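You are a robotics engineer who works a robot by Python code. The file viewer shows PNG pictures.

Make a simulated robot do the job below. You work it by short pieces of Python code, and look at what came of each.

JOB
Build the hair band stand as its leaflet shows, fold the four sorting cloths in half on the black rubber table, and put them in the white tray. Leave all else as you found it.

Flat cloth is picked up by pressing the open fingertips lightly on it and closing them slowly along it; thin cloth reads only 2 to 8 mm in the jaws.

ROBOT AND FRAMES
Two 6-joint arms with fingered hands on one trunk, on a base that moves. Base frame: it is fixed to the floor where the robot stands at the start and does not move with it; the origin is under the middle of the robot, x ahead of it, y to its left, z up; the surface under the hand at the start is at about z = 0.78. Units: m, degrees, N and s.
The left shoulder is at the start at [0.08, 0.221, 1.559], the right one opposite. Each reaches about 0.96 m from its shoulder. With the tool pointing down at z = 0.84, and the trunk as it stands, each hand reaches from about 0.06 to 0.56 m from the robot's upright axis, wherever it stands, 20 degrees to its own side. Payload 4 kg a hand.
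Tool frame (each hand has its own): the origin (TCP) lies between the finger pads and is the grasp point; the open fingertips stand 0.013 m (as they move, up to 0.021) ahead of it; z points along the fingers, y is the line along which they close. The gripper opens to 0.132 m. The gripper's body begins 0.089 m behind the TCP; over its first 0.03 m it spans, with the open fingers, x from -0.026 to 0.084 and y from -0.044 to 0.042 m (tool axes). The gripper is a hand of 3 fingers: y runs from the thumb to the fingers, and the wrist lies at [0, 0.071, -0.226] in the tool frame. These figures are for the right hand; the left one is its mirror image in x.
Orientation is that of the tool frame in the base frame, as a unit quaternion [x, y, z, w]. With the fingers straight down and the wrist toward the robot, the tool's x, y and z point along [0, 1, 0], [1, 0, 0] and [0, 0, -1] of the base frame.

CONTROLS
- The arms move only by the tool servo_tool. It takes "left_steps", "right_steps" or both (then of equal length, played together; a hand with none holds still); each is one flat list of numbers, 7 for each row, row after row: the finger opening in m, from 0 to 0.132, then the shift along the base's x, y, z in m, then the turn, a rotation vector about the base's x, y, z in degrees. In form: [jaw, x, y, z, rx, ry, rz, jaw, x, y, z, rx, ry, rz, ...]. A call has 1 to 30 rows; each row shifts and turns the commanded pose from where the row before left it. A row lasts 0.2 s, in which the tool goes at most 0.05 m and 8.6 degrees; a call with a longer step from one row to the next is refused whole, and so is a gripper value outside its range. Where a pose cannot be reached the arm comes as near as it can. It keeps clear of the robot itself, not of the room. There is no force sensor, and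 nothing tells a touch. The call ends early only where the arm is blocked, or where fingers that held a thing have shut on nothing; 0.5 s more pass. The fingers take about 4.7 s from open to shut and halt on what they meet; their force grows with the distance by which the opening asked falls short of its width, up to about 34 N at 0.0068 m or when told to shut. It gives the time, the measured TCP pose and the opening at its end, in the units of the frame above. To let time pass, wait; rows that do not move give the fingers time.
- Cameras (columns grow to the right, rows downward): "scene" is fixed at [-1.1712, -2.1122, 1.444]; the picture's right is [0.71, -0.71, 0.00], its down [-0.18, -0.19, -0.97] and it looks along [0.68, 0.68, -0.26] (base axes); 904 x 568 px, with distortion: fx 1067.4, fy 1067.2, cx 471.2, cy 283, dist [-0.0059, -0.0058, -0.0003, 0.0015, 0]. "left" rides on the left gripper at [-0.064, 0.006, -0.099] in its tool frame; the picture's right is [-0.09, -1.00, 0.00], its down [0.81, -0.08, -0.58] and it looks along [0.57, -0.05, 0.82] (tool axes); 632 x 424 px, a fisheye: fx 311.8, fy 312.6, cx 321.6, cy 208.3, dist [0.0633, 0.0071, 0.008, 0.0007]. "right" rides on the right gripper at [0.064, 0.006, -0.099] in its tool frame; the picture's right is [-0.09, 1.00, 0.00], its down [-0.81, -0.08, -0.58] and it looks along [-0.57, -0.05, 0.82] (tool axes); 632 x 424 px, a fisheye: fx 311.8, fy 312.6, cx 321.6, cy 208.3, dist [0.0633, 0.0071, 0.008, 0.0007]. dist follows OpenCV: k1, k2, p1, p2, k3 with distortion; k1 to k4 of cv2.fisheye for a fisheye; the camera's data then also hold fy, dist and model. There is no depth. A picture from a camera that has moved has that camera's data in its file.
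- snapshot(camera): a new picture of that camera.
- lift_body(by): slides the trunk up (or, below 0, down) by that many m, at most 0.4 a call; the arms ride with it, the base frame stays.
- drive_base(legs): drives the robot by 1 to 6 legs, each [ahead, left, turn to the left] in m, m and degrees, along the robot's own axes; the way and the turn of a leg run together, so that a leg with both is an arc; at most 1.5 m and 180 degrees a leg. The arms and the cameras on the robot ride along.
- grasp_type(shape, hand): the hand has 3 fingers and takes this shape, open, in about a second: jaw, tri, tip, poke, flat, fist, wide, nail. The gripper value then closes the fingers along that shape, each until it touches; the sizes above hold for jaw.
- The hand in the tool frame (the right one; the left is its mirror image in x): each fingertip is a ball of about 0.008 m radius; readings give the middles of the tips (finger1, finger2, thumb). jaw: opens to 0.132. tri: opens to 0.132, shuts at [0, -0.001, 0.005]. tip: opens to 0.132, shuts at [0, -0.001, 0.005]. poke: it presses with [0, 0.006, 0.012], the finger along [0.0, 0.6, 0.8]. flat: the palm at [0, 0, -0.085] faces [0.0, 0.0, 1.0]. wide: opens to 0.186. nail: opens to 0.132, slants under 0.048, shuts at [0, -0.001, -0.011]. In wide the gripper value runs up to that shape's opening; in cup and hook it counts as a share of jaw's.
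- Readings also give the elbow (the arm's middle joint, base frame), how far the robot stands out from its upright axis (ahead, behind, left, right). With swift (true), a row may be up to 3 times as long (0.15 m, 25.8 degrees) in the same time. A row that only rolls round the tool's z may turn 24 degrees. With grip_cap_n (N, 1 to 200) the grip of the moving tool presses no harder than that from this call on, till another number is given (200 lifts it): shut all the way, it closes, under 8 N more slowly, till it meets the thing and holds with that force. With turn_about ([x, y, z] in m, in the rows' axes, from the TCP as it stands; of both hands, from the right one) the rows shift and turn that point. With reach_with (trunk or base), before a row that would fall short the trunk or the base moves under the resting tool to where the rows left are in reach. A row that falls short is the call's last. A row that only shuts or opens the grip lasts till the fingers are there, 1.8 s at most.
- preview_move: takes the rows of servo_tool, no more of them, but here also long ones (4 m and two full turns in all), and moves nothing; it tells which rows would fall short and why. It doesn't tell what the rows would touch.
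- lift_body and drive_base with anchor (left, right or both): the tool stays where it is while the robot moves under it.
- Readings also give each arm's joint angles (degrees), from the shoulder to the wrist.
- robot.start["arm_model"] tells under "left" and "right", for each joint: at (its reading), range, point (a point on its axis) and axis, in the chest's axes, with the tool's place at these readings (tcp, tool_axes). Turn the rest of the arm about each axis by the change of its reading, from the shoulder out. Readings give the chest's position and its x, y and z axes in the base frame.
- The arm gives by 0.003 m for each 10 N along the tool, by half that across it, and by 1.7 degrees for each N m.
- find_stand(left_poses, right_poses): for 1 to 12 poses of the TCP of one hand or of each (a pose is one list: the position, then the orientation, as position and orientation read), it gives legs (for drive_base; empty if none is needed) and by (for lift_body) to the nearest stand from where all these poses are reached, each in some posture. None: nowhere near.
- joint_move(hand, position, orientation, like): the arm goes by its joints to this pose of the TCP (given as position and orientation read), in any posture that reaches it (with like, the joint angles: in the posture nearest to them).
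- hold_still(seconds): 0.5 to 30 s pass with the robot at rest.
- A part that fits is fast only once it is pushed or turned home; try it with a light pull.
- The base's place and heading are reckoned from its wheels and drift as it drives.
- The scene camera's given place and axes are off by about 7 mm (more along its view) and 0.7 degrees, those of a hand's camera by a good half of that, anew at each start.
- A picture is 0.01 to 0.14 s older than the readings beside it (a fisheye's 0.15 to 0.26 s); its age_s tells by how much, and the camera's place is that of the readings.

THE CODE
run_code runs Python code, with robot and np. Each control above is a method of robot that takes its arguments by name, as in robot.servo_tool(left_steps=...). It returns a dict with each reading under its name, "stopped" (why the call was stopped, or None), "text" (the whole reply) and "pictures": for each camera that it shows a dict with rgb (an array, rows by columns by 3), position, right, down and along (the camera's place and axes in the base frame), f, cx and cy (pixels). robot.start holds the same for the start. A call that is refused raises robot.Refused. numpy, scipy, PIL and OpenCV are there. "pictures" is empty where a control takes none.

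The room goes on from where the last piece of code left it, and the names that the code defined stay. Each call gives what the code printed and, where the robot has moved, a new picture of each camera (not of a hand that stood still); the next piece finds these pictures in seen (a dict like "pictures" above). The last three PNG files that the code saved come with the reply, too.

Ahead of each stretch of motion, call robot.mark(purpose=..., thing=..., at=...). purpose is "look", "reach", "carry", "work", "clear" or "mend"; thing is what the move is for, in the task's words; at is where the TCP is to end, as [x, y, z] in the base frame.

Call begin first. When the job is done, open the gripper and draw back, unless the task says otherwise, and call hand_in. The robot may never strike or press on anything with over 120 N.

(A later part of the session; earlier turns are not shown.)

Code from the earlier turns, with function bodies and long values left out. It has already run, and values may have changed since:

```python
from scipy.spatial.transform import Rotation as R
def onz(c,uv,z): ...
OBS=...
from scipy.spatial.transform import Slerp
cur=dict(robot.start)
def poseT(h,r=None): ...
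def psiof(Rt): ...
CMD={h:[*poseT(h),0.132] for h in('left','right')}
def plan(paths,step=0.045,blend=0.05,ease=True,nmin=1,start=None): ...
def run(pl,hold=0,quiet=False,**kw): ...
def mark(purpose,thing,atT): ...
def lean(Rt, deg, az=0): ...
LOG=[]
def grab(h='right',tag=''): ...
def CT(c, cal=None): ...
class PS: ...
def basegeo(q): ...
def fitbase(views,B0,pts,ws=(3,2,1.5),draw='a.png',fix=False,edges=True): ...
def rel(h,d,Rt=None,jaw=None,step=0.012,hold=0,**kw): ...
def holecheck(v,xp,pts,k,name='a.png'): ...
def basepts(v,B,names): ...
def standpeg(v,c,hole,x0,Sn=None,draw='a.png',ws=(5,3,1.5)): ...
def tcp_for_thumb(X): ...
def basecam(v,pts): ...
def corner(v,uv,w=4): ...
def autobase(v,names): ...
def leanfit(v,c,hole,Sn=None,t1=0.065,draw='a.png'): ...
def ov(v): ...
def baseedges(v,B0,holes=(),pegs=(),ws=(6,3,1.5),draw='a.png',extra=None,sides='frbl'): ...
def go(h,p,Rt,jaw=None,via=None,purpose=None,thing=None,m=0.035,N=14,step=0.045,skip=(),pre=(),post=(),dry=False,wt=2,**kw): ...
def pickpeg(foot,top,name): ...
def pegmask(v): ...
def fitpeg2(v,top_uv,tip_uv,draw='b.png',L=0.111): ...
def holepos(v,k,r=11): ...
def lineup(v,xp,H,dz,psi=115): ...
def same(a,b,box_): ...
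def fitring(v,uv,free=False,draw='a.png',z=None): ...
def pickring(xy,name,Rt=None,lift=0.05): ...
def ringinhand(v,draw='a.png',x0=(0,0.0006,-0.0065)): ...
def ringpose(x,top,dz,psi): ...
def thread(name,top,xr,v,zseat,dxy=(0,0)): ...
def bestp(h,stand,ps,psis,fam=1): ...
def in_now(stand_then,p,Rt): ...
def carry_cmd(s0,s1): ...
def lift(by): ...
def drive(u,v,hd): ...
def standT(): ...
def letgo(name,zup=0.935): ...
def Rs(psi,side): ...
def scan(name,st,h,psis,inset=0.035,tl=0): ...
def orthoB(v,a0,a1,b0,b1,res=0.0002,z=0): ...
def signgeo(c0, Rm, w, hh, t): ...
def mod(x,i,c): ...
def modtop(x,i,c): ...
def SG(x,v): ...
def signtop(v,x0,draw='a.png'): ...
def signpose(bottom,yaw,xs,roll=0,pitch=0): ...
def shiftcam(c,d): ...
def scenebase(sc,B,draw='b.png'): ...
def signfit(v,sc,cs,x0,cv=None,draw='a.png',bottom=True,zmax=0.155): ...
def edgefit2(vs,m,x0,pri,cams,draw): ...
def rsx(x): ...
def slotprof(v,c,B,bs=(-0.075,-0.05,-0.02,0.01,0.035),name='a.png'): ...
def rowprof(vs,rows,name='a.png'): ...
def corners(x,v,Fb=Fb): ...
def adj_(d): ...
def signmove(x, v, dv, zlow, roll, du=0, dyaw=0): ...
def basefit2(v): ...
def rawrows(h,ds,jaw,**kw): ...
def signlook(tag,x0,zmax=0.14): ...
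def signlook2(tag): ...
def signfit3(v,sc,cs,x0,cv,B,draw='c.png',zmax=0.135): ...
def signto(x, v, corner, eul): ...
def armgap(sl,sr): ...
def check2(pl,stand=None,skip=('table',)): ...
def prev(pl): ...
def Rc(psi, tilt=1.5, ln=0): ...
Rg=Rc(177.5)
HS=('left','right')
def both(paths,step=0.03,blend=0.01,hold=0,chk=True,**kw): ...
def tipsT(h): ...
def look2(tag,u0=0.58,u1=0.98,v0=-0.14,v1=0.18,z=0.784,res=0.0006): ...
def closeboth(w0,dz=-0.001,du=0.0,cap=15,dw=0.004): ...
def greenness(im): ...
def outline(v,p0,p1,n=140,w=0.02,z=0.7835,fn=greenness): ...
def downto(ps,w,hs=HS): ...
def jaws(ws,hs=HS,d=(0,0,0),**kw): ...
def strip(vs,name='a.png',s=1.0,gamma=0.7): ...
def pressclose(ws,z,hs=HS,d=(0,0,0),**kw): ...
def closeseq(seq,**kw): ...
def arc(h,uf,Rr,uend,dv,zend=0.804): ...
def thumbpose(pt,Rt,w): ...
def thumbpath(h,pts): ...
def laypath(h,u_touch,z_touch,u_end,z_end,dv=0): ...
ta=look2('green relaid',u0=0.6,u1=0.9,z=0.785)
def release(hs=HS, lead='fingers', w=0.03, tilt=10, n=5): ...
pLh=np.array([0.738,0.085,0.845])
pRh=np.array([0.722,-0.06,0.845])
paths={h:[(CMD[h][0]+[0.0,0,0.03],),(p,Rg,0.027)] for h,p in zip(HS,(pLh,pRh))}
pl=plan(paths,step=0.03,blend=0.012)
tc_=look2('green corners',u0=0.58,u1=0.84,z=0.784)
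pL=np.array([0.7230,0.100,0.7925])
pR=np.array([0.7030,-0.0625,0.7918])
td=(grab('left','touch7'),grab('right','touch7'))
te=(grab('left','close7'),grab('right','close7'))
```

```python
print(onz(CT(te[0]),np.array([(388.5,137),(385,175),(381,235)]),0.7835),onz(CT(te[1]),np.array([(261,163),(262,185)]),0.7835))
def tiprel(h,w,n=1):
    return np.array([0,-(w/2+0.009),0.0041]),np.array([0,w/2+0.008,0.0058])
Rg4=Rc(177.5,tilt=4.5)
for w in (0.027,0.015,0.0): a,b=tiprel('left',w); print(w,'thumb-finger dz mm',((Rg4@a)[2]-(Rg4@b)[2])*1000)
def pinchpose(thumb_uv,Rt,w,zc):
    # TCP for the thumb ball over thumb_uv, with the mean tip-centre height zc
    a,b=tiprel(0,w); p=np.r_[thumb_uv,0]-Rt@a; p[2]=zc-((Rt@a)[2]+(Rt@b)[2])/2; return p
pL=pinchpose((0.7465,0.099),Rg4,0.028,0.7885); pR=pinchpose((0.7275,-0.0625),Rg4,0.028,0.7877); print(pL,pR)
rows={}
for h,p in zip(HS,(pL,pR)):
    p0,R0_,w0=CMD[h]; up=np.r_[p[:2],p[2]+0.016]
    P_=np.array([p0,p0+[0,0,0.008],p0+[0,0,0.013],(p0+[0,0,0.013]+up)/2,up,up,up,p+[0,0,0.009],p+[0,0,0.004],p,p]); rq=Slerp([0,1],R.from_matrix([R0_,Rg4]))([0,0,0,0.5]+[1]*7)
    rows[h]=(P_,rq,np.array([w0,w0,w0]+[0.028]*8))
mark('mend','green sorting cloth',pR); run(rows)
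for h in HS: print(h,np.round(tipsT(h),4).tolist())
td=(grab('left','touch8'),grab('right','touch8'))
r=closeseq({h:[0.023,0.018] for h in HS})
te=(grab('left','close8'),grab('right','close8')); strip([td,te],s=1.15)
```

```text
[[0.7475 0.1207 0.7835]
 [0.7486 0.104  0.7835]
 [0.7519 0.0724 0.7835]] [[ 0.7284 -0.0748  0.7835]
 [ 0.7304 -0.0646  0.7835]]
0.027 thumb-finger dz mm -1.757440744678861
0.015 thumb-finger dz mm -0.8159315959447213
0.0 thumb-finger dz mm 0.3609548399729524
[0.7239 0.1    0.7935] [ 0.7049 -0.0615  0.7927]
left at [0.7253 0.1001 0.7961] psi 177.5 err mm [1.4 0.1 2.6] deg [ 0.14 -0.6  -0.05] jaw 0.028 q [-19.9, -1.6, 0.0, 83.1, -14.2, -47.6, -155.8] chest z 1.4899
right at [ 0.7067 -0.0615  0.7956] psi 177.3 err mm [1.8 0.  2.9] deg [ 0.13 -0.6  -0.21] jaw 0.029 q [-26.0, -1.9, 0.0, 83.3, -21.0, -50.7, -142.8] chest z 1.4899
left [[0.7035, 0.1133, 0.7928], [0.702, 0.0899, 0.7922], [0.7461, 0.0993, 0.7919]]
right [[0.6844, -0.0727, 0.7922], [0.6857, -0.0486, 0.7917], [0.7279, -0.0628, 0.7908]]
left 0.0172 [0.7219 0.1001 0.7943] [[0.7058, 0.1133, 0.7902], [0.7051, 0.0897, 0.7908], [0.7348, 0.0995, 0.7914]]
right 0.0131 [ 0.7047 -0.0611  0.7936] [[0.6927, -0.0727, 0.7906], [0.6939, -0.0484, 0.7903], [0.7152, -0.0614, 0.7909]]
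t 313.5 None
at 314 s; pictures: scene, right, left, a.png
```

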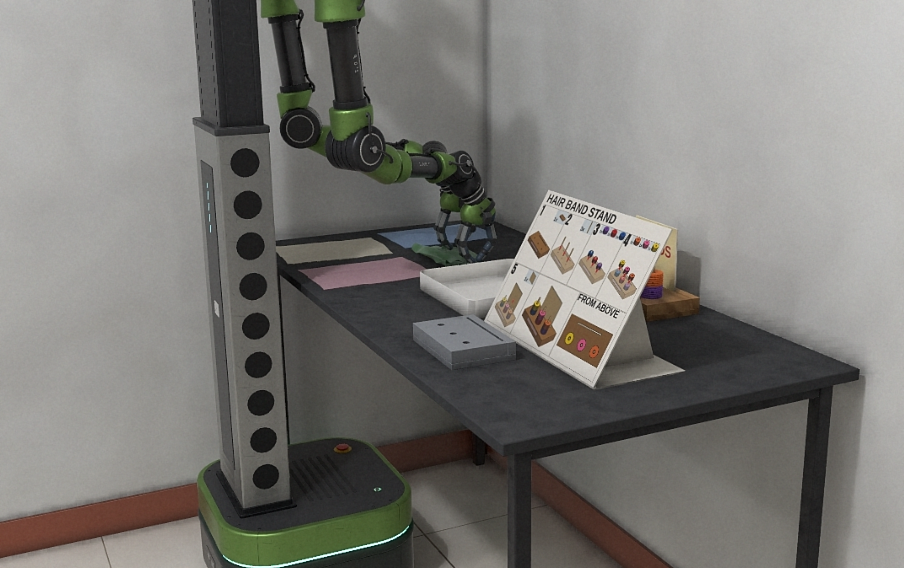

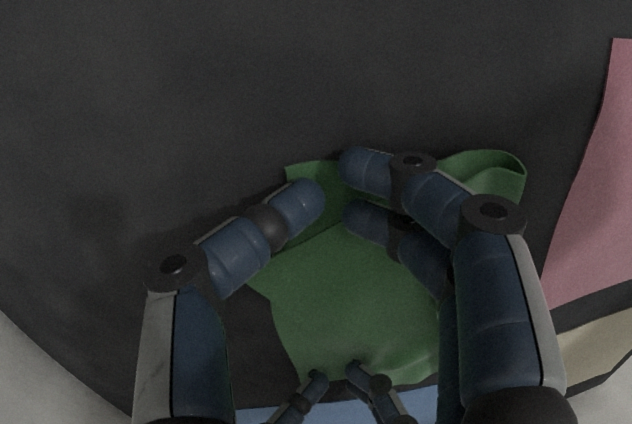

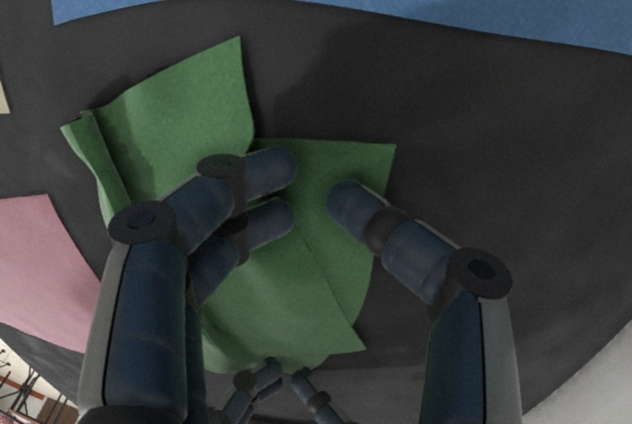

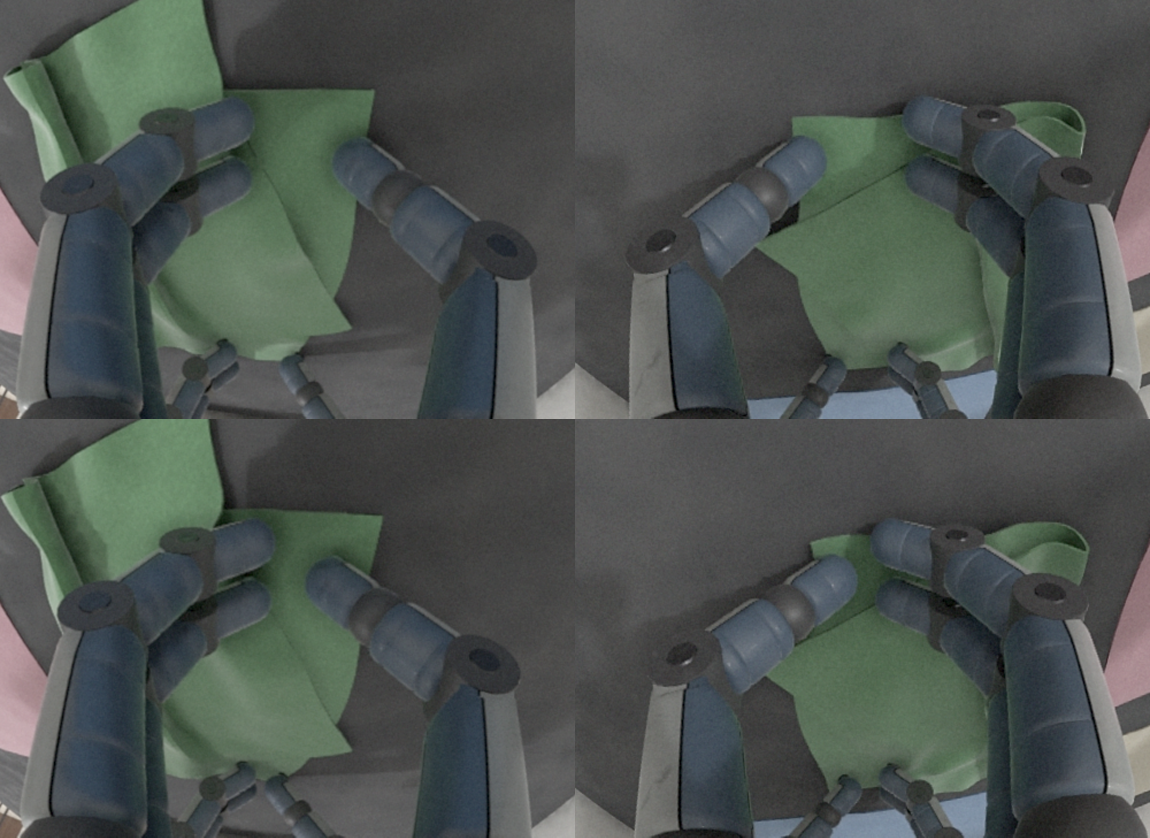

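```python
import time, inspect
for h in ['left','right']:
    print(h, np.round(poseT(h)[0],4), CMD[h][0], CMD[h][2])
print(standT())
L,R=look2('n0',0.55,0.85,-0.15,0.2,0.784)
```

```text
left [0.7219 0.1001 0.7943] [0.7239 0.1    0.7935] 0.018
right [ 0.7047 -0.0611  0.7936] [ 0.7049 -0.0615  0.7927] 0.018
(0.24792237973593648, 0.007892951596129046, 1.4899, -0.40000000000000213)
at 314 s; pictures: a.png
```

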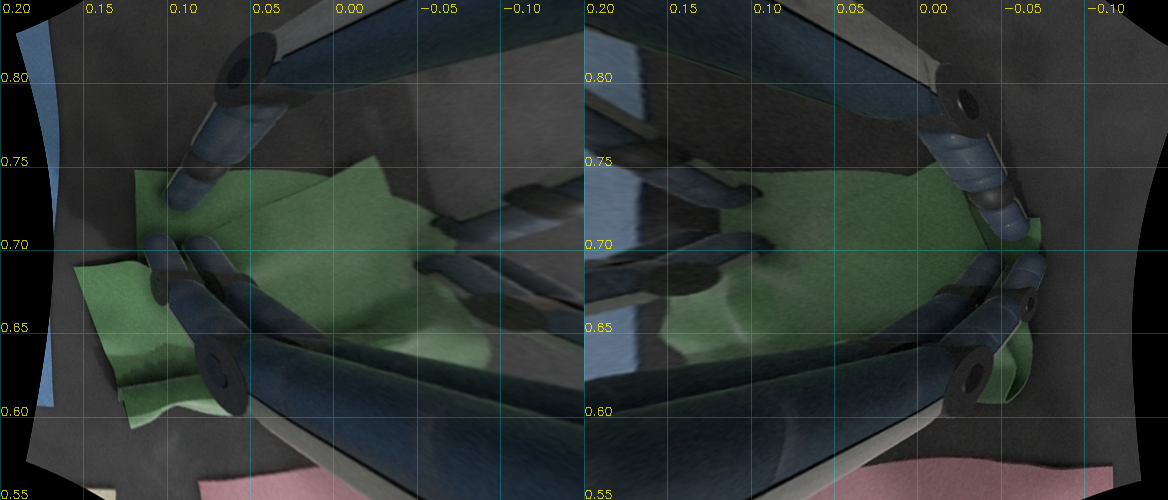

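```python
pl=plan({h:[(CMD[h][0]+[0,0,0.02],CMD[h][1],0.018)] for h in ['left','right']})
print(type(pl), {k:(type(v),len(v)) for k,v in pl.items()})
print(pl['left'][0])
import dis
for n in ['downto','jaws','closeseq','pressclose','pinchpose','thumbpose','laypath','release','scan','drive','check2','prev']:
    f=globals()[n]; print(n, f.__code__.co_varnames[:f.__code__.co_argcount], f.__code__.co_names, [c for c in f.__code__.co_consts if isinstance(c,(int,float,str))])
print(list(LOG.keys())[-20:] if isinstance(LOG,dict) else len(LOG))
print(tipsT('left'),tipsT('right'))
print(np.round(Rc(177.5),3), np.round(Rg4,3))
print(OBS.keys() if isinstance(OBS,dict) else OBS)
for k,v in OBS.items(): print(k,v)
```

```text
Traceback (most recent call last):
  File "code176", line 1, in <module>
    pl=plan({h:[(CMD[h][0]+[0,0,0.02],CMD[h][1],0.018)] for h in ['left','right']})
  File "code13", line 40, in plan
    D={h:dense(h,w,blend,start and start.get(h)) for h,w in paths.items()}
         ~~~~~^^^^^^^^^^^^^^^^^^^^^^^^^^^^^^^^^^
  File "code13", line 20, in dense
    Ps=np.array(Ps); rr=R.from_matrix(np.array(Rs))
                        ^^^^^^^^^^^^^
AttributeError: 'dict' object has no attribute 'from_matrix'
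at 314 s; pictures: none, as the robot has not moved
```

```python
from scipy.spatial.transform import Rotation as R
pl=plan({h:[(CMD[h][0]+[0,0,0.02],CMD[h][1],0.018)] for h in ['left','right']})
print(type(pl), {k:(type(v),len(v)) for k,v in pl.items()})
print(pl['left'][0])
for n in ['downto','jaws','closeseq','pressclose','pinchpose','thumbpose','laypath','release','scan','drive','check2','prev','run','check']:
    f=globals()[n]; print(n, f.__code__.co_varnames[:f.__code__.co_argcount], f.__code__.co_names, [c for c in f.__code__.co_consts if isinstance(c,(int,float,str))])
print(list(LOG.keys())[-20:] if isinstance(LOG,dict) else len(LOG))
print(tipsT('left'),tipsT('right'))
print(np.round(Rc(177.5),3), np.round(Rg4,3))
try:
    for k,v in OBS.items(): print(k,v)
except Exception as e: print(OBS)
import types
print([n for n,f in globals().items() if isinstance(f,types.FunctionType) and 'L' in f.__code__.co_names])
```

```text
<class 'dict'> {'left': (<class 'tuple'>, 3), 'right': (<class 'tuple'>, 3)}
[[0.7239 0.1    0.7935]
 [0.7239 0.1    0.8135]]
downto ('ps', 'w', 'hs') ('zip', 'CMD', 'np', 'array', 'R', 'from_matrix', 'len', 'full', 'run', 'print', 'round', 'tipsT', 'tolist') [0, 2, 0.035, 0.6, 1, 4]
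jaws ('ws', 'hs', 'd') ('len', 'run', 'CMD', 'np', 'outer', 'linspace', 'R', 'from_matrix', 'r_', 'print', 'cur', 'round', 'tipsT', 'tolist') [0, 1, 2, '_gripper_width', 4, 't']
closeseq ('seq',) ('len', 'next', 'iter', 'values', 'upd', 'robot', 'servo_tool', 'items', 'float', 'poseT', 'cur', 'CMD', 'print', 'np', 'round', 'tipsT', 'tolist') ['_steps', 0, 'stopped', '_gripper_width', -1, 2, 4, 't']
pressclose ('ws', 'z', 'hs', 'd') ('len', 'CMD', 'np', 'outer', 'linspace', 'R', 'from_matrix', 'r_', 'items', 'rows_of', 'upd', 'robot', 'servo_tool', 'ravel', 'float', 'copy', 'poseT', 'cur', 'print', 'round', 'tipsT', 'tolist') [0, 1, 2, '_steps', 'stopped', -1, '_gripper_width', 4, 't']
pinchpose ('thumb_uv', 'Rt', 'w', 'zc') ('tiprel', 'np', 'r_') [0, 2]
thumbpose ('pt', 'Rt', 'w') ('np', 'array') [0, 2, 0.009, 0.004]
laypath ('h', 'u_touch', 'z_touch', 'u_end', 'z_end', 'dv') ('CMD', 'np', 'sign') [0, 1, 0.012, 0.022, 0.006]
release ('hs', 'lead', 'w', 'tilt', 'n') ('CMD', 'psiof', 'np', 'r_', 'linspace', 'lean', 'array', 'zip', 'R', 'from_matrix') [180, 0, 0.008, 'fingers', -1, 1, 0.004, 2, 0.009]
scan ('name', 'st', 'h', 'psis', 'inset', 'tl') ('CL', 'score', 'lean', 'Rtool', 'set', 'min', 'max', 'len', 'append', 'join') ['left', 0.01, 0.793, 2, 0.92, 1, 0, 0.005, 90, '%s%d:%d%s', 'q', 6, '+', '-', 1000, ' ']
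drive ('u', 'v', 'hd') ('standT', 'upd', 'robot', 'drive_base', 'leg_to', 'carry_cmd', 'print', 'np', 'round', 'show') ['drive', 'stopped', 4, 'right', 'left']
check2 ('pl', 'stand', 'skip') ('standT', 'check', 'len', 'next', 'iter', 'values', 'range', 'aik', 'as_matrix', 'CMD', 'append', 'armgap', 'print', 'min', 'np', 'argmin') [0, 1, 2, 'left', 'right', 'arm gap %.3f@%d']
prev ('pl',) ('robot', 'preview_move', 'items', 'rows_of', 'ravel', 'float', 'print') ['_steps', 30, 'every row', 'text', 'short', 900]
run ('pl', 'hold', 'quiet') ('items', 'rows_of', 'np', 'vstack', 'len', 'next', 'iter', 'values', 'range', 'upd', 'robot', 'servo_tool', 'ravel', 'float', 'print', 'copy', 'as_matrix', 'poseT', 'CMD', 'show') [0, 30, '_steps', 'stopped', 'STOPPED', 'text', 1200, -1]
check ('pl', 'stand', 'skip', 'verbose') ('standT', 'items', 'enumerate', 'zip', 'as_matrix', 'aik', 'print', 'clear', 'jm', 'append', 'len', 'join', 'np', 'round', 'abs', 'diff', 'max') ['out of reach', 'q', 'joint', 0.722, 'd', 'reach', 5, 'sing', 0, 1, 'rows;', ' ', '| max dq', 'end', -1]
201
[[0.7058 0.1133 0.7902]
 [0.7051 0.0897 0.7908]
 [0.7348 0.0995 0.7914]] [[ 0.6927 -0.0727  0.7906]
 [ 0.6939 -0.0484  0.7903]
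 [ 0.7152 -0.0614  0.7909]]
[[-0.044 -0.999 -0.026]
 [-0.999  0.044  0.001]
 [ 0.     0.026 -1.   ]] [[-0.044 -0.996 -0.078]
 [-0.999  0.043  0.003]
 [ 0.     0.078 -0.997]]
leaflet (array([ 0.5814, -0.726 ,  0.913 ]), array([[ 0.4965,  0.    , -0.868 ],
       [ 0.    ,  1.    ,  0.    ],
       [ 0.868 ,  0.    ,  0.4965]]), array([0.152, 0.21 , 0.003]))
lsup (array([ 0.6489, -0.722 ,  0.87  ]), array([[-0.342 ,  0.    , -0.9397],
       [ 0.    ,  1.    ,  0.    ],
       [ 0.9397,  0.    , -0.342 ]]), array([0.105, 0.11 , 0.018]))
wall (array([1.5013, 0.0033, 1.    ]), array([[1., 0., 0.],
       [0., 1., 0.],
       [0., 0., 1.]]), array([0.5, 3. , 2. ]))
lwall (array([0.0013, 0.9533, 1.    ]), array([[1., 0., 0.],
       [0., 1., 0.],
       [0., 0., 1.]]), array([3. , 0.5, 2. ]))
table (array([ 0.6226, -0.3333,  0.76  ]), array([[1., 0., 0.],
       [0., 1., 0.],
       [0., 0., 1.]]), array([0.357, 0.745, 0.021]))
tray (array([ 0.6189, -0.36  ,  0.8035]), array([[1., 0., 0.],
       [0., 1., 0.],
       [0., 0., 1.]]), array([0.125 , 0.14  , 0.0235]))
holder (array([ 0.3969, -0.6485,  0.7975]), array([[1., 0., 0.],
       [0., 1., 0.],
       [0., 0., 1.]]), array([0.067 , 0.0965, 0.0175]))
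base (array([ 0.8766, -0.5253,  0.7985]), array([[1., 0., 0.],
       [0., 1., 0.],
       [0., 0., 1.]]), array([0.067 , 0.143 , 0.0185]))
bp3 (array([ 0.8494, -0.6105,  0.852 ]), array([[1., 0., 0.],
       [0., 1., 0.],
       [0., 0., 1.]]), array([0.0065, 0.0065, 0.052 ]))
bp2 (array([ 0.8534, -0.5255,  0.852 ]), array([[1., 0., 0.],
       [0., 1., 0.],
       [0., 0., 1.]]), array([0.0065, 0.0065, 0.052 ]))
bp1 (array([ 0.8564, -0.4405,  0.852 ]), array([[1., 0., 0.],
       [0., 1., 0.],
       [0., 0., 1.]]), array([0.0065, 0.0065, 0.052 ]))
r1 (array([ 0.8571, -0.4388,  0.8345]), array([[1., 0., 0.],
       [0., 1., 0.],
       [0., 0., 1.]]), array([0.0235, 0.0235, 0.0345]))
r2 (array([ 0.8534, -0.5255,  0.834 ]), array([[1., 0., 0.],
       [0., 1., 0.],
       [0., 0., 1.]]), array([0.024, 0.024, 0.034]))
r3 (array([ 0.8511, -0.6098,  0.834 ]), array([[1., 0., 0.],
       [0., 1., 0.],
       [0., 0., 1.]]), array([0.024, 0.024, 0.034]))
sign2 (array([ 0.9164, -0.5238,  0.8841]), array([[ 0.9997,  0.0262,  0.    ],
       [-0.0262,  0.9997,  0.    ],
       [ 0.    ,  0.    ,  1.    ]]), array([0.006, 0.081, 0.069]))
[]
at 314 s; pictures: none, as the robot has not moved
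```

```python
BH=('left','right')
def mk(seq):
    return {h:(np.array([CMD[h][0]]+[np.array(w[0],float) for w in ws]), R.from_matrix(np.array([CMD[h][1]]+[w[1] for w in ws])), np.array([CMD[h][2]]+[w[2] for w in ws],float)) for h,ws in seq.items()}
R0=Rc(177.5)
mark('mend','green sorting cloth',[0.67,0.11,0.85])
seq={}
for h,tg in zip(BH,([0.67,0.115,0.85],[0.70,-0.03,0.85])):
    p=CMD[h][0]; tg=np.array(tg); up=p+[0,0,0.015]
    seq[h]=[(up,CMD[h][1],0.018),(up+(tg-up)*[0.3,0.3,0.55],R0,0.03),(up+(tg-up)*[0.75,0.75,0.9],R0,0.04),(tg,R0,0.048),(tg,R0,0.048),(tg,R0,0.048)]
pl=mk(seq); check2(pl); run(pl)
VL,VR=look2('n1',0.55,0.85,-0.15,0.2,0.785)
```

```text
left 6 rows; col 0.068@4 joint 15.125@1 sing 48.016@0 | max dq 8.0 end [-21. -13.   0. 103. -15. -54. 156.]
right 6 rows; tray 0.097@0 col 0.094@2 joint 27.430@1 sing 50.874@0 | max dq 5.0 end [-32.  -3.   0.  93. -24. -59. 140.]
arm gap 0.054@4
left at [0.6693 0.115  0.8485] psi 177.4 err mm [-0.7  0.  -1.5] deg [-0.11 -0.03 -0.11] jaw 0.0474 q [-21.5, -13.2, 0.0, 102.9, -14.8, -53.7, -155.7] chest z 1.4897
right at [ 0.7   -0.03   0.849] psi 177.3 err mm [-0.  0. -1.] deg [ 0.02  0.15 -0.2 ] jaw 0.0478 q [-31.8, -3.2, 0.0, 93.5, -23.8, -59.3, -139.5] chest z 1.4897
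at 315 s; pictures: scene, right, left, a.png
```

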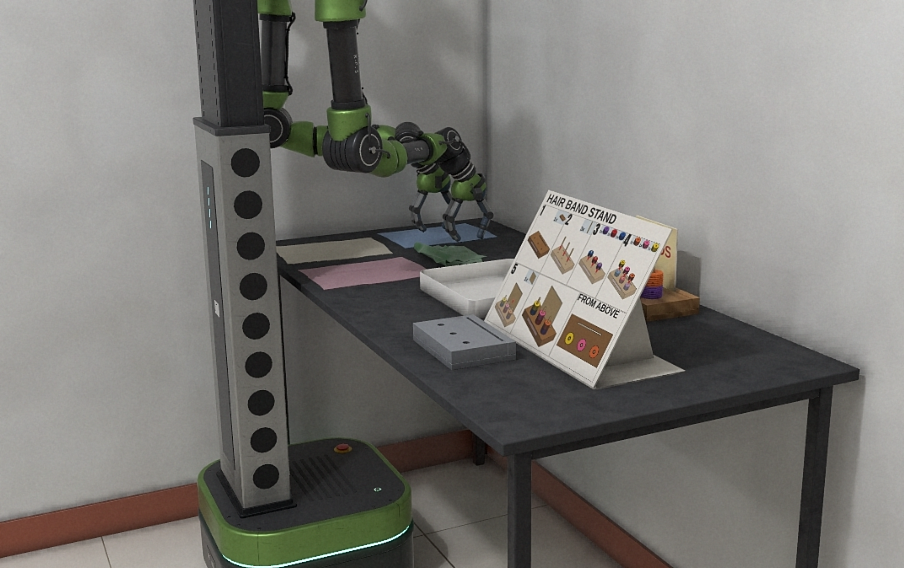

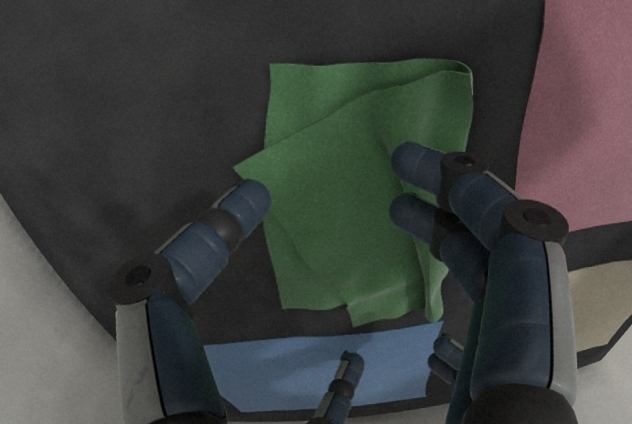

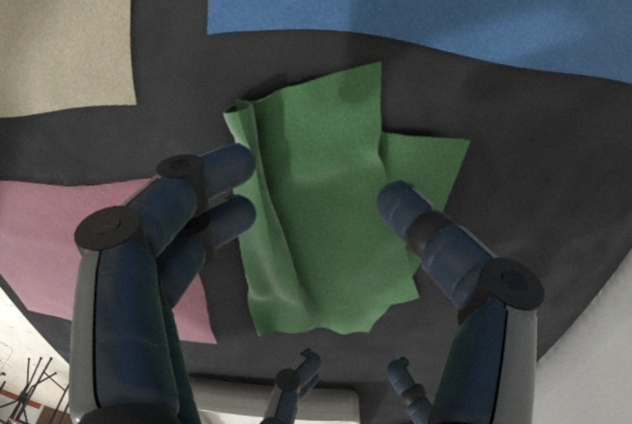

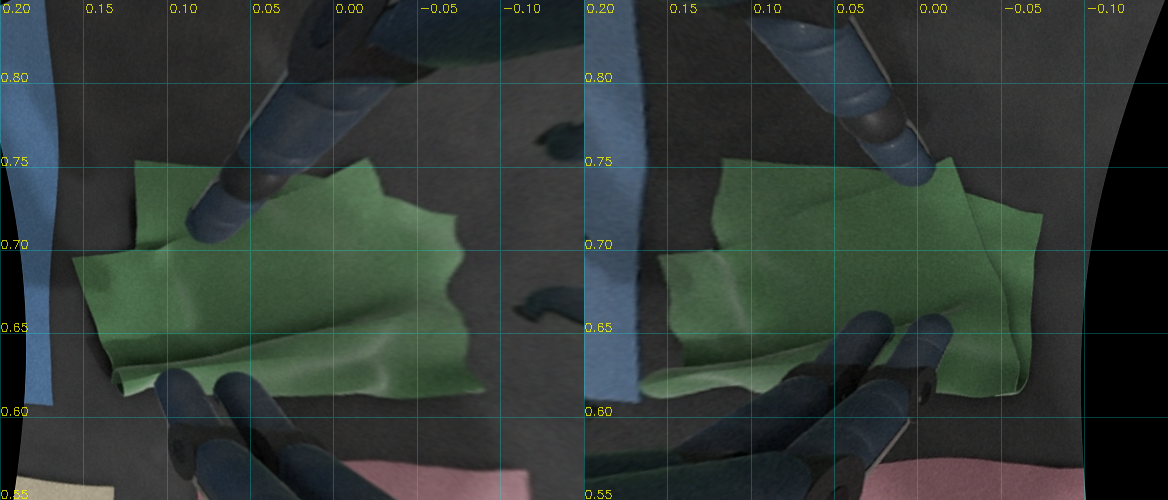

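```python
for h in BH:
    p,Rm=poseT(h)[:2]; t=tipsT(h); print(h, np.round((t-p)@Rm,4).tolist())
def fingerpose(pt,Rt,w,h):
    p,Rm=poseT(h)[:2]; loc=((tipsT(h)-p)@Rm)[:2].mean(0)
    return np.array(pt)-Rt@loc
W=0.048; zt=0.7920
wp={'left':[(0.659,0.102,191),(0.69,0.100,186),(0.725,0.088,179),(0.755,0.073,173)],
    'right':[(0.68,-0.021,191),(0.685,-0.034,186),(0.70,-0.047,179),(0.72,-0.058,173)]}
seq={};seq2={}
for h in BH:
    u,v,ps=wp[h][0]; Rt=Rc(ps,-4)
    p0=fingerpose([u,v,zt],Rt,W,h); c=CMD[h][0]
    Rm_=Rc((ps+177.5)/2,-1.2)
    seq[h]=[((c+p0)/2*[1,1,0]+[0,0,0.835],Rm_,W),(p0+[0,0,0.016],Rt,W),(p0+[0,0,0.006],Rt,W),(p0+[0,0,0.002],Rt,W),(p0,Rt,W)]
    a=np.array(wp[h]); ts=np.linspace(0,3,10)[1:]
    for t in ts:
        u,v,ps=[np.interp(t,range(4),a[:,i]) for i in range(3)]
        Rt=Rc(ps,-4); seq[h].append((fingerpose([u,v,zt],Rt,W,h),Rt,W))
pl=mk(seq); check2(pl); prev(pl)
print(np.round(seq['left'][4][0],4), np.round(seq['left'][4][1],3))
```

```text
left [[-0.0119, 0.0317, 0.0048], [0.0119, 0.0324, 0.0044], [0.0002, -0.0332, 0.0042]]
right [[0.0129, 0.0327, 0.0051], [-0.0126, 0.0313, 0.0052], [-0.0005, -0.0329, 0.0038]]
left 14 rows; col 0.068@0 joint 16.290@0 sing 37.880@14 | max dq 14.0 end [-22.   5.   0.  75. -17. -38. 156.]
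right 14 rows; col 0.093@2 joint 22.413@2 sing 40.740@5 | max dq 9.0 end [-26.   1.   0.  79. -31. -46. 132.]
arm gap 0.031@2
[0.6901 0.108  0.7988] [[ 0.191 -0.979  0.068]
 [-0.982 -0.19   0.013]
 [ 0.    -0.07  -0.998]]
at 315 s; pictures: scene
```

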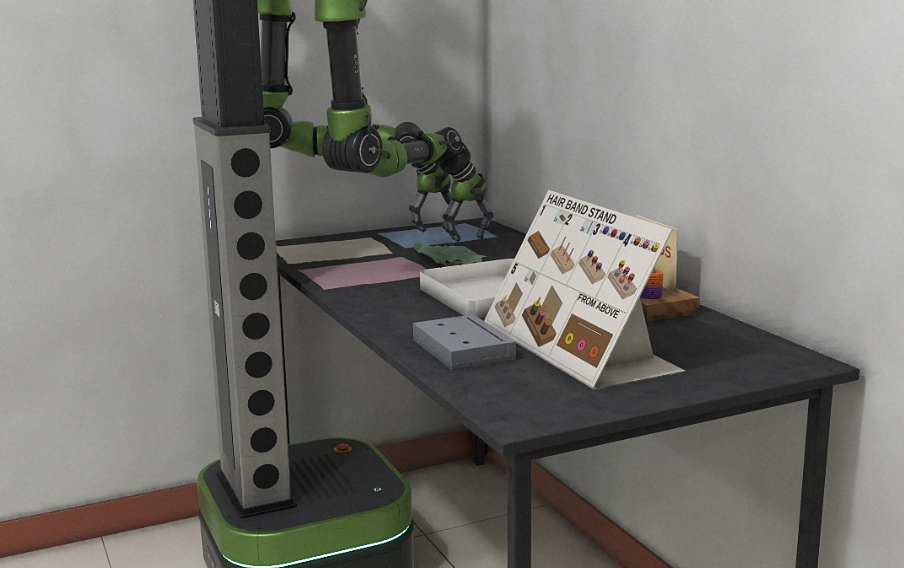

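```python
mark('mend','green sorting cloth',seq['left'][-1][0])
run(mk({h:seq[h][:10]+[seq[h][9]] for h in BH}))
print([np.round(tipsT(h),4).tolist() for h in BH])
VL,VR=look2('n2',0.55,0.88,-0.15,0.2,0.785)
```

```text
left at [0.7441 0.0933 0.7983] psi -178.5 err mm [-0.9  0.5 -0.5] deg [-0.15  0.12  0.16] jaw 0.0478 q [-22.2, -2.5, 0.0, 82.9, -24.9, -41.8, -142.9] chest z 1.4897
right at [ 0.7261 -0.0418  0.7983] psi -178.8 err mm [-0.5  0.  -1.1] deg [ 0.05 -0.01 -0.09] jaw 0.048 q [-29.2, -2.3, 0.0, 82.6, -27.9, -43.1, -138.3] chest z 1.4897
[[[0.7125, 0.1043, 0.7913], [0.7124, 0.0805, 0.7918], [0.7775, 0.0939, 0.7964]], [[0.6941, -0.0554, 0.7909], [0.6949, -0.0298, 0.7909], [0.7591, -0.0405, 0.7968]]]
at 318 s; pictures: scene, right, left, a.png
```

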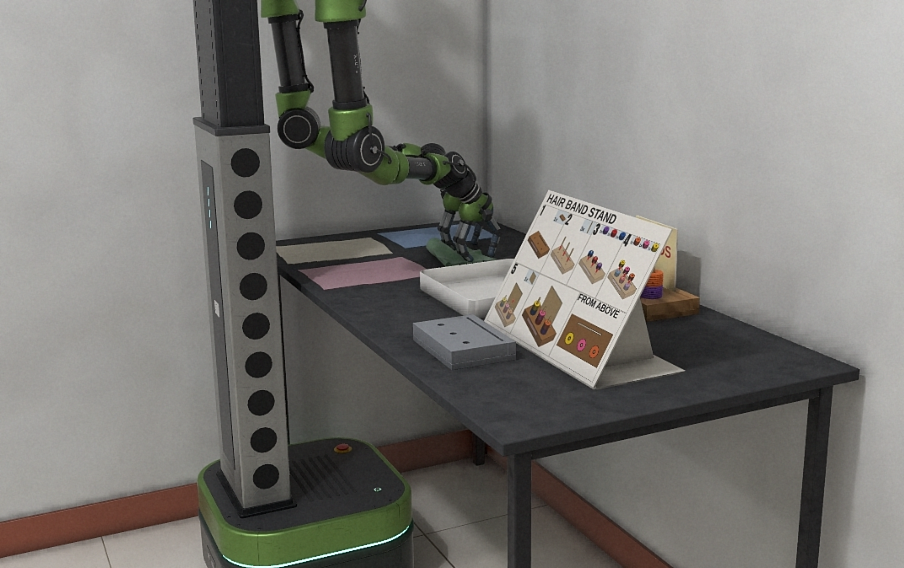

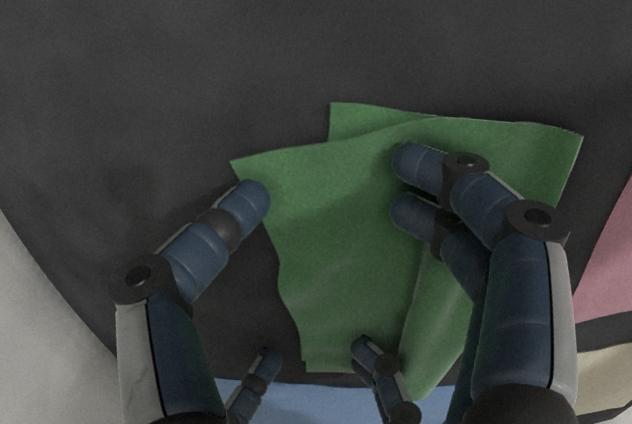

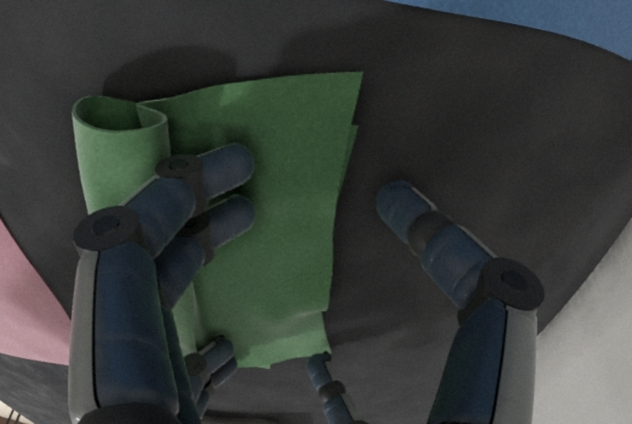

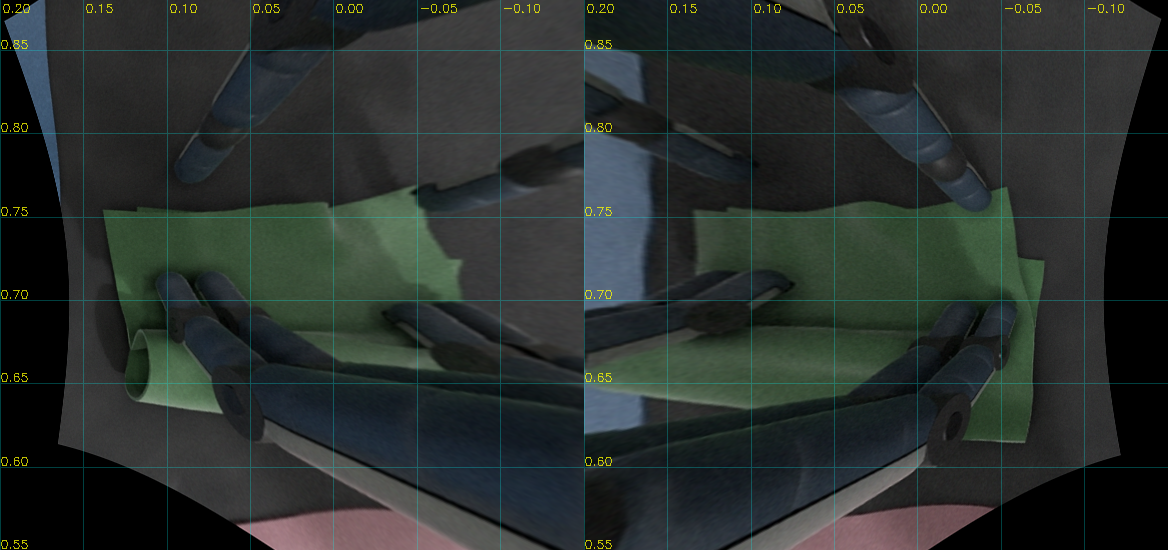

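```python
seq={}
fin={'left':(0.732,0.079,176),'right':(0.718,-0.057,176)}
for h in BH:
    a=np.array(wp[h]); t=np.linspace(0,3,10)[5]
    s0=np.array([np.interp(t,range(4),a[:,i]) for i in range(3)]); s1=np.array(fin[h])
    seq[h]=[]
    for f in (0.33,0.67,1.0,1.0):
        u,v,ps=s0+(s1-s0)*f; Rt=Rc(ps,-4); seq[h].append((fingerpose([u,v,zt],Rt,W,h),Rt,W))
    p=seq[h][-1][0]
    tg=np.array([0.675,0.098,0.86] if h=='left' else [0.66,-0.045,0.86])
    seq[h]+=[(p+[0,0,0.012],Rt,W),(p+[-0.005,0,0.045],Rc(177,0),W),((p+tg)/2*[1,1,0]+[0,0,0.858],Rc(178),W),(tg,Rc(178),W),(tg,Rc(178),W),(tg,Rc(178),W)]
pl=mk(seq); check2(pl); prev(pl)
mark('mend','green sorting cloth',seq['left'][-1][0])
run(pl)
VL,VR=look2('n3',0.55,0.88,-0.15,0.2,0.785)
```

```text
left 10 rows; col 0.073@8 joint 17.227@6 sing 39.698@3 | max dq 10.0 end [-24. -11.   0. 103. -17. -57. 153.]
right 10 rows; col 0.079@8 joint 26.740@6 sing 43.469@0 | max dq 8.0 end [-33. -10.   0. 102. -24. -61. 140.]
arm gap 0.042@0
left at [0.6745 0.0981 0.8588] psi 177.9 err mm [-0.5  0.1 -1.2] deg [-0.13  0.13 -0.13] jaw 0.0478 q [-24.1, -11.6, 0.0, 103.2, -16.5, -56.5, -152.6] chest z 1.4897
right at [ 0.6597 -0.0456  0.8593] psi 178.0 err mm [-0.3 -0.6 -0.7] deg [-0.18 -0.13 -0.03] jaw 0.0479 q [-33.3, -10.0, 0.0, 101.8, -24.2, -60.9, -139.3] chest z 1.4897
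at 321 s; pictures: scene, right, left, a.png
```

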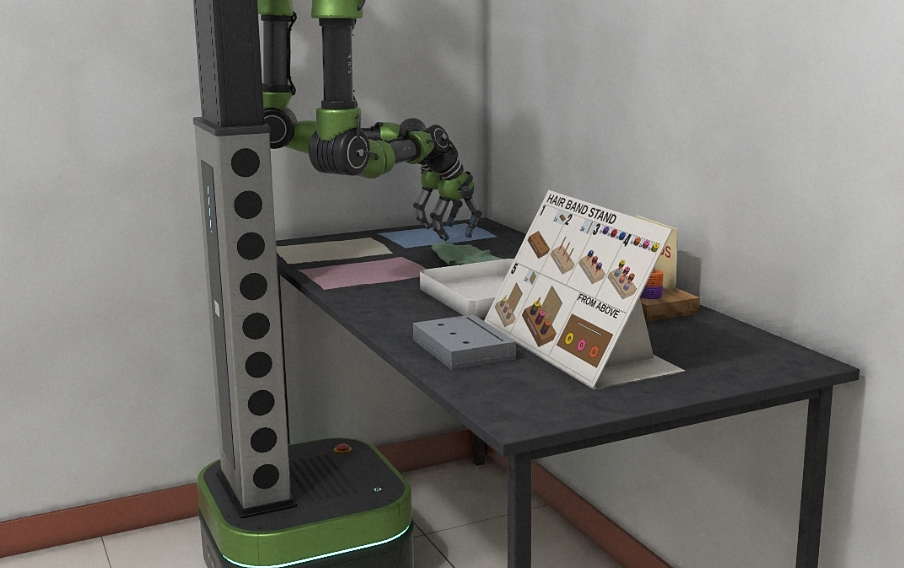

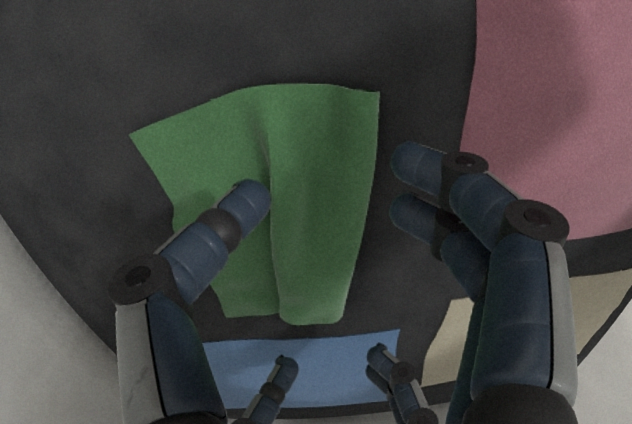

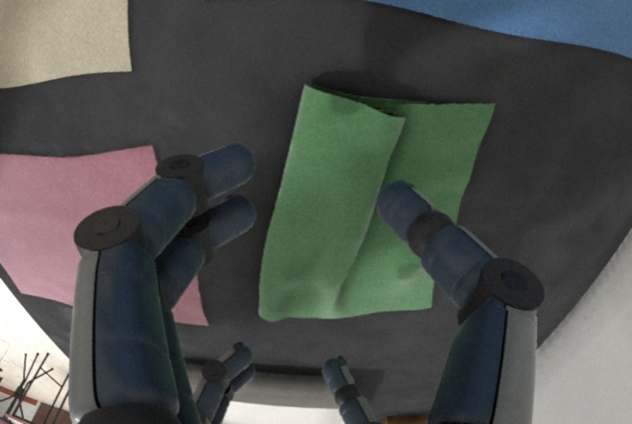

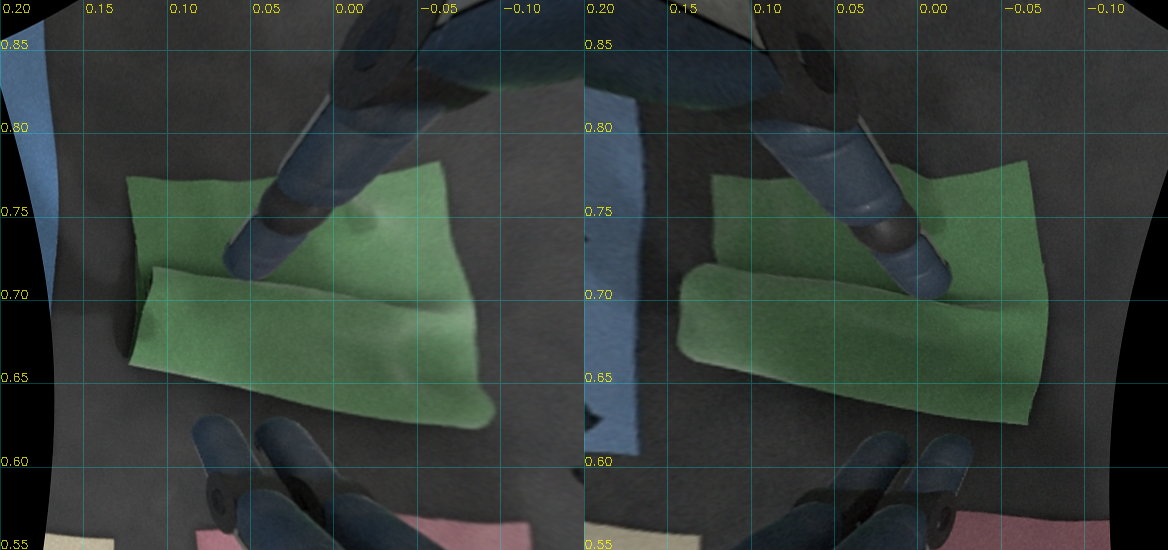

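```python
def midpose(c,Rt,w,zf):
    # TCP so that the tips' middle is over c and the finger tips' centres are at height zf
    f=Rt@np.array([0,w/2+0.008,0.0048]); t=Rt@np.array([0,-(w/2+0.009),0.004])
    m=(f+t)/2
    return np.array([c[0]-m[0],c[1]-m[1],zf-f[2]])
W=0.026
G={'left':((0.689,0.096),168,-2.0),'right':((0.654,-0.040),172,1.5)}
seq={}
for h in BH:
    c,ps,tl=G[h]; Rt=Rc(ps,tl); p0=midpose(c,Rt,W,0.791); cc=CMD[h][0]
    seq[h]=[((cc+p0)/2*[1,1,0]+[0,0,0.848],Rc((ps+178)/2,(tl+1.5)/2),0.041),(p0+[0,0,0.035],Rt,0.034),(p0+[0,0,0.025],Rt,0.028),(p0+[0,0,0.018],Rt,W),(p0+[0,0,0.012],Rt,W),(p0+[0,0,0.006],Rt,W),(p0+[0,0,0.002],Rt,W),(p0,Rt,W),(p0,Rt,W)]
pl=mk(seq); check2(pl); prev(pl)
mark('reach','green sorting cloth',seq['left'][-1][0])
run(pl)
print([np.round(tipsT(h),4).tolist() for h in BH])
A0=look2('n4',0.6,0.8,-0.1,0.15,0.788)
```

```text
left 9 rows; col 0.072@2 joint 6.766@2 sing 39.697@8 | max dq 7.0 end [-22. -10.   0.  90. -11. -40. 164.]
right 9 rows; col 0.079@0 joint 32.412@0 sing 55.343@8 | max dq 6.0 end [-35.  -8.   0.  89. -31. -55. 125.]
arm gap 0.048@2
left at [0.6883 0.0967 0.7967] psi 168.0 err mm [-0.1  0.5  0.2] deg [ 0.06 -0.18 -0.02] jaw 0.0257 q [-22.0, -10.3, 0.0, 90.7, -11.3, -39.3, -163.5] chest z 1.4898
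right at [ 0.6537 -0.0402  0.7949] psi 172.0 err mm [ 0.1 -0.3 -0.3] deg [-0.01 -0.16 -0.01] jaw 0.0259 q [-35.5, -7.8, 0.0, 88.9, -31.4, -55.1, -124.7] chest z 1.4898
[[[0.6708, 0.1123, 0.7909], [0.6666, 0.0892, 0.791], [0.7104, 0.0921, 0.7929]], [[0.6312, -0.0491, 0.79], [0.6345, -0.0247, 0.7902], [0.674, -0.0429, 0.7904]]]
at 323 s; pictures: scene, right, left, a.png
```

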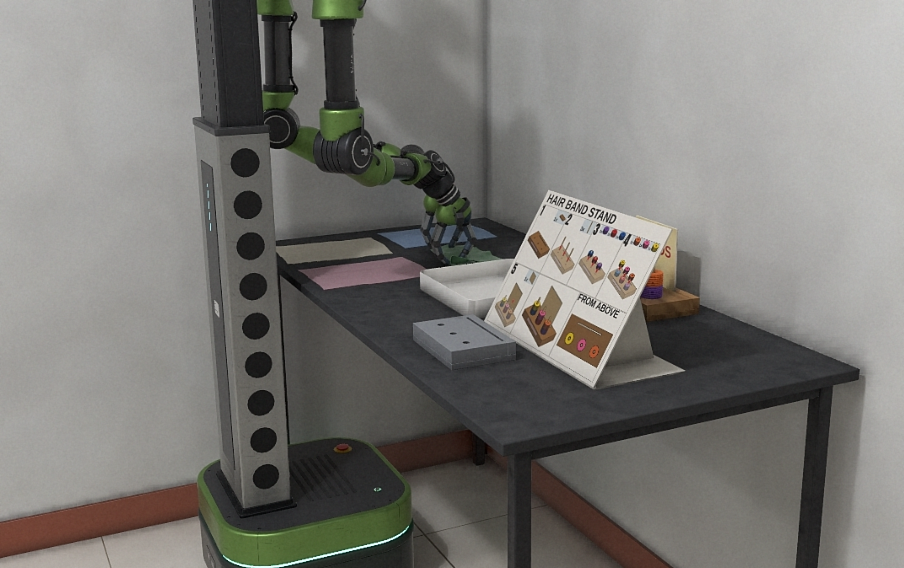

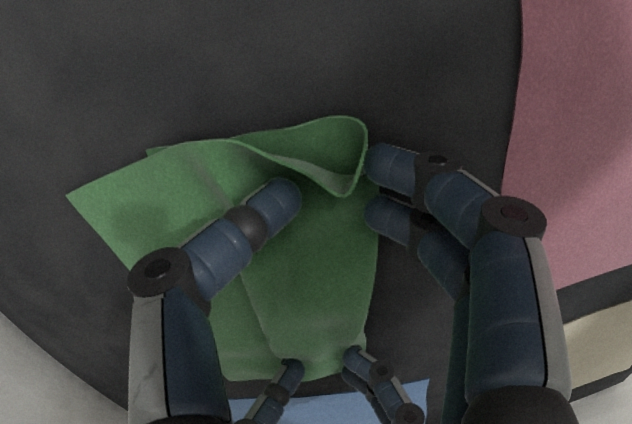

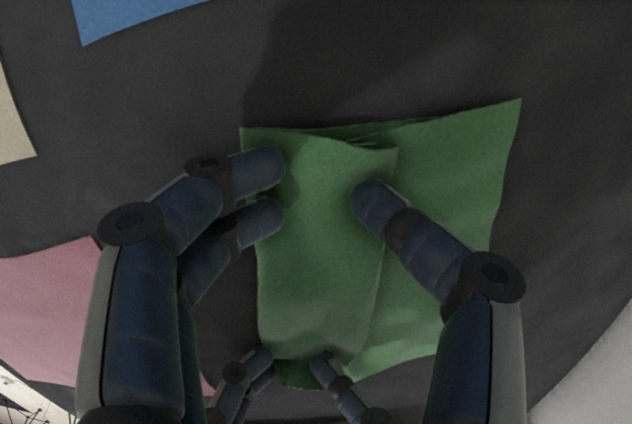

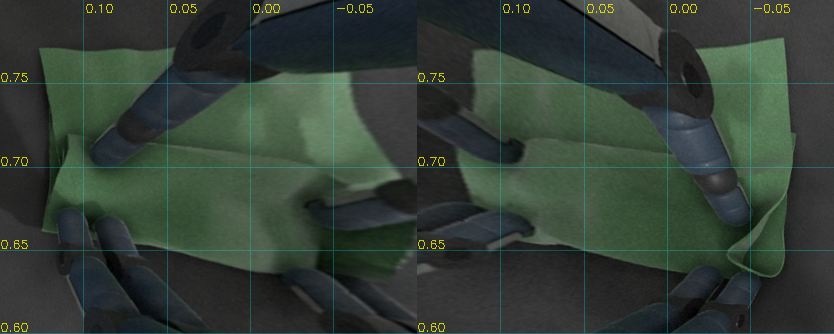

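```python
def closing(ws,shift={},dz={},hs=BH,**kw):
    # slow closing; shift[h]=+1 keeps the fingers still, -1 keeps the thumb still
    seq={}
    for h in hs:
        p,Rt,w0=CMD[h]; y=Rt[:,1].copy(); y[2]=0; n=len(ws)
        seq[h]=[(p+y*shift.get(h,0)*(w0-w)/2+[0,0,dz.get(h,0)*min(1,(i+1)/max(1,n-1))],Rt,w) for i,w in enumerate(ws)]
    run(mk(seq),quiet=True,**kw)
    print([ (h,round(cur[h+'_gripper_width'],4),np.round(tipsT(h),4).tolist()) for h in hs])
mark('reach','green sorting cloth',CMD['left'][0])
closing([0.0225,0.019,0.0155,0.0155,0.0155],shift={'right':0.5})
A1=look2('n5',0.6,0.8,-0.1,0.15,0.788)
```

```text
[('left', 0.0154, [[0.6764, 0.1116, 0.7905], [0.6698, 0.0874, 0.7911], [0.7045, 0.0923, 0.7927]]), ('right', 0.0146, [[0.634, -0.0499, 0.7912], [0.6379, -0.025, 0.7916], [0.6661, -0.0411, 0.7913]])]
at 325 s; pictures: scene, right, left, a.png
```

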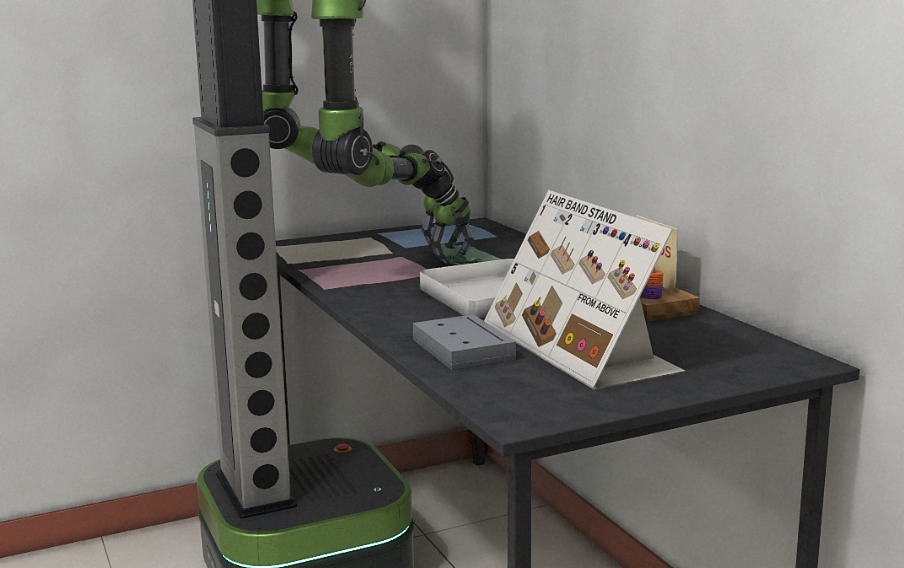

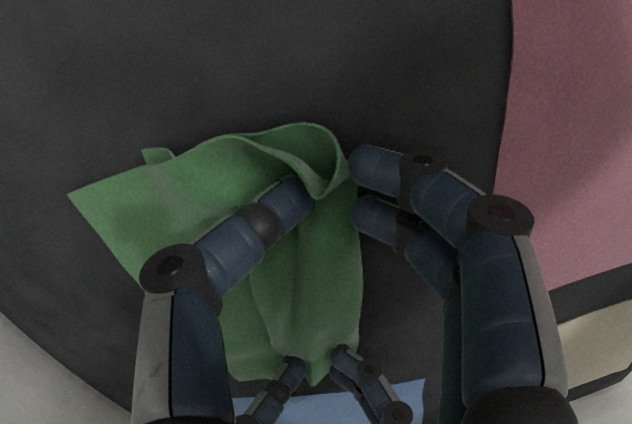

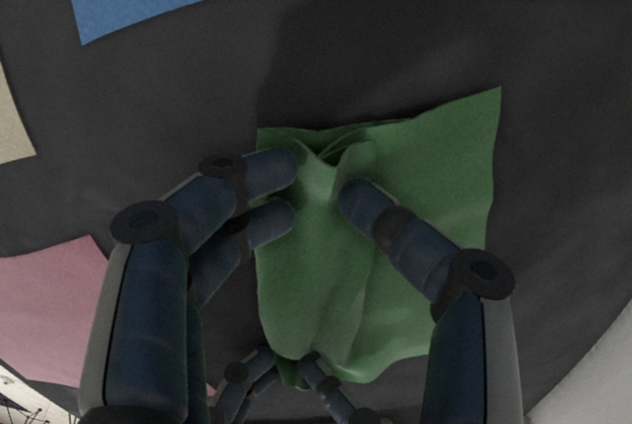

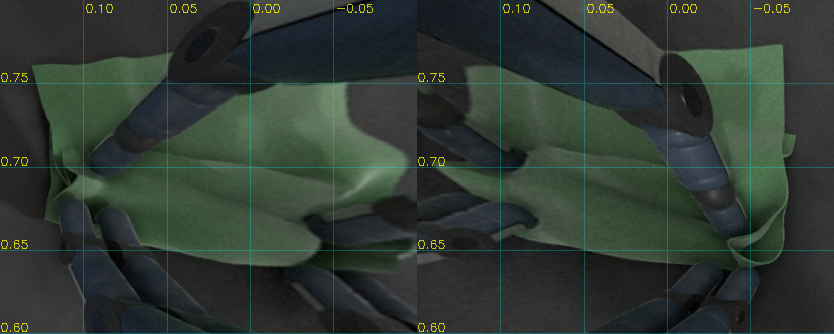

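```python
from PIL import Image
def crop(pics,box,s=3,name='a.png',gamma=0.7):
    ims=[]
    for p in pics:
        im=Image.fromarray((255*(np.asarray(p,float)/255)**gamma).astype('uint8')).crop(box)
        ims.append(im.resize((im.width*s,im.height*s),Image.LANCZOS))
    o=Image.new('RGB',(sum(i.width for i in ims),ims[0].height)); x=0
    for i in ims: o.paste(i,(x,0)); x+=i.width
    o.save(name)
crop([seen['left']['rgb'],seen['right']['rgb']],(230,90,430,270),4)
```

```text
at 325 s; pictures: a.png
```

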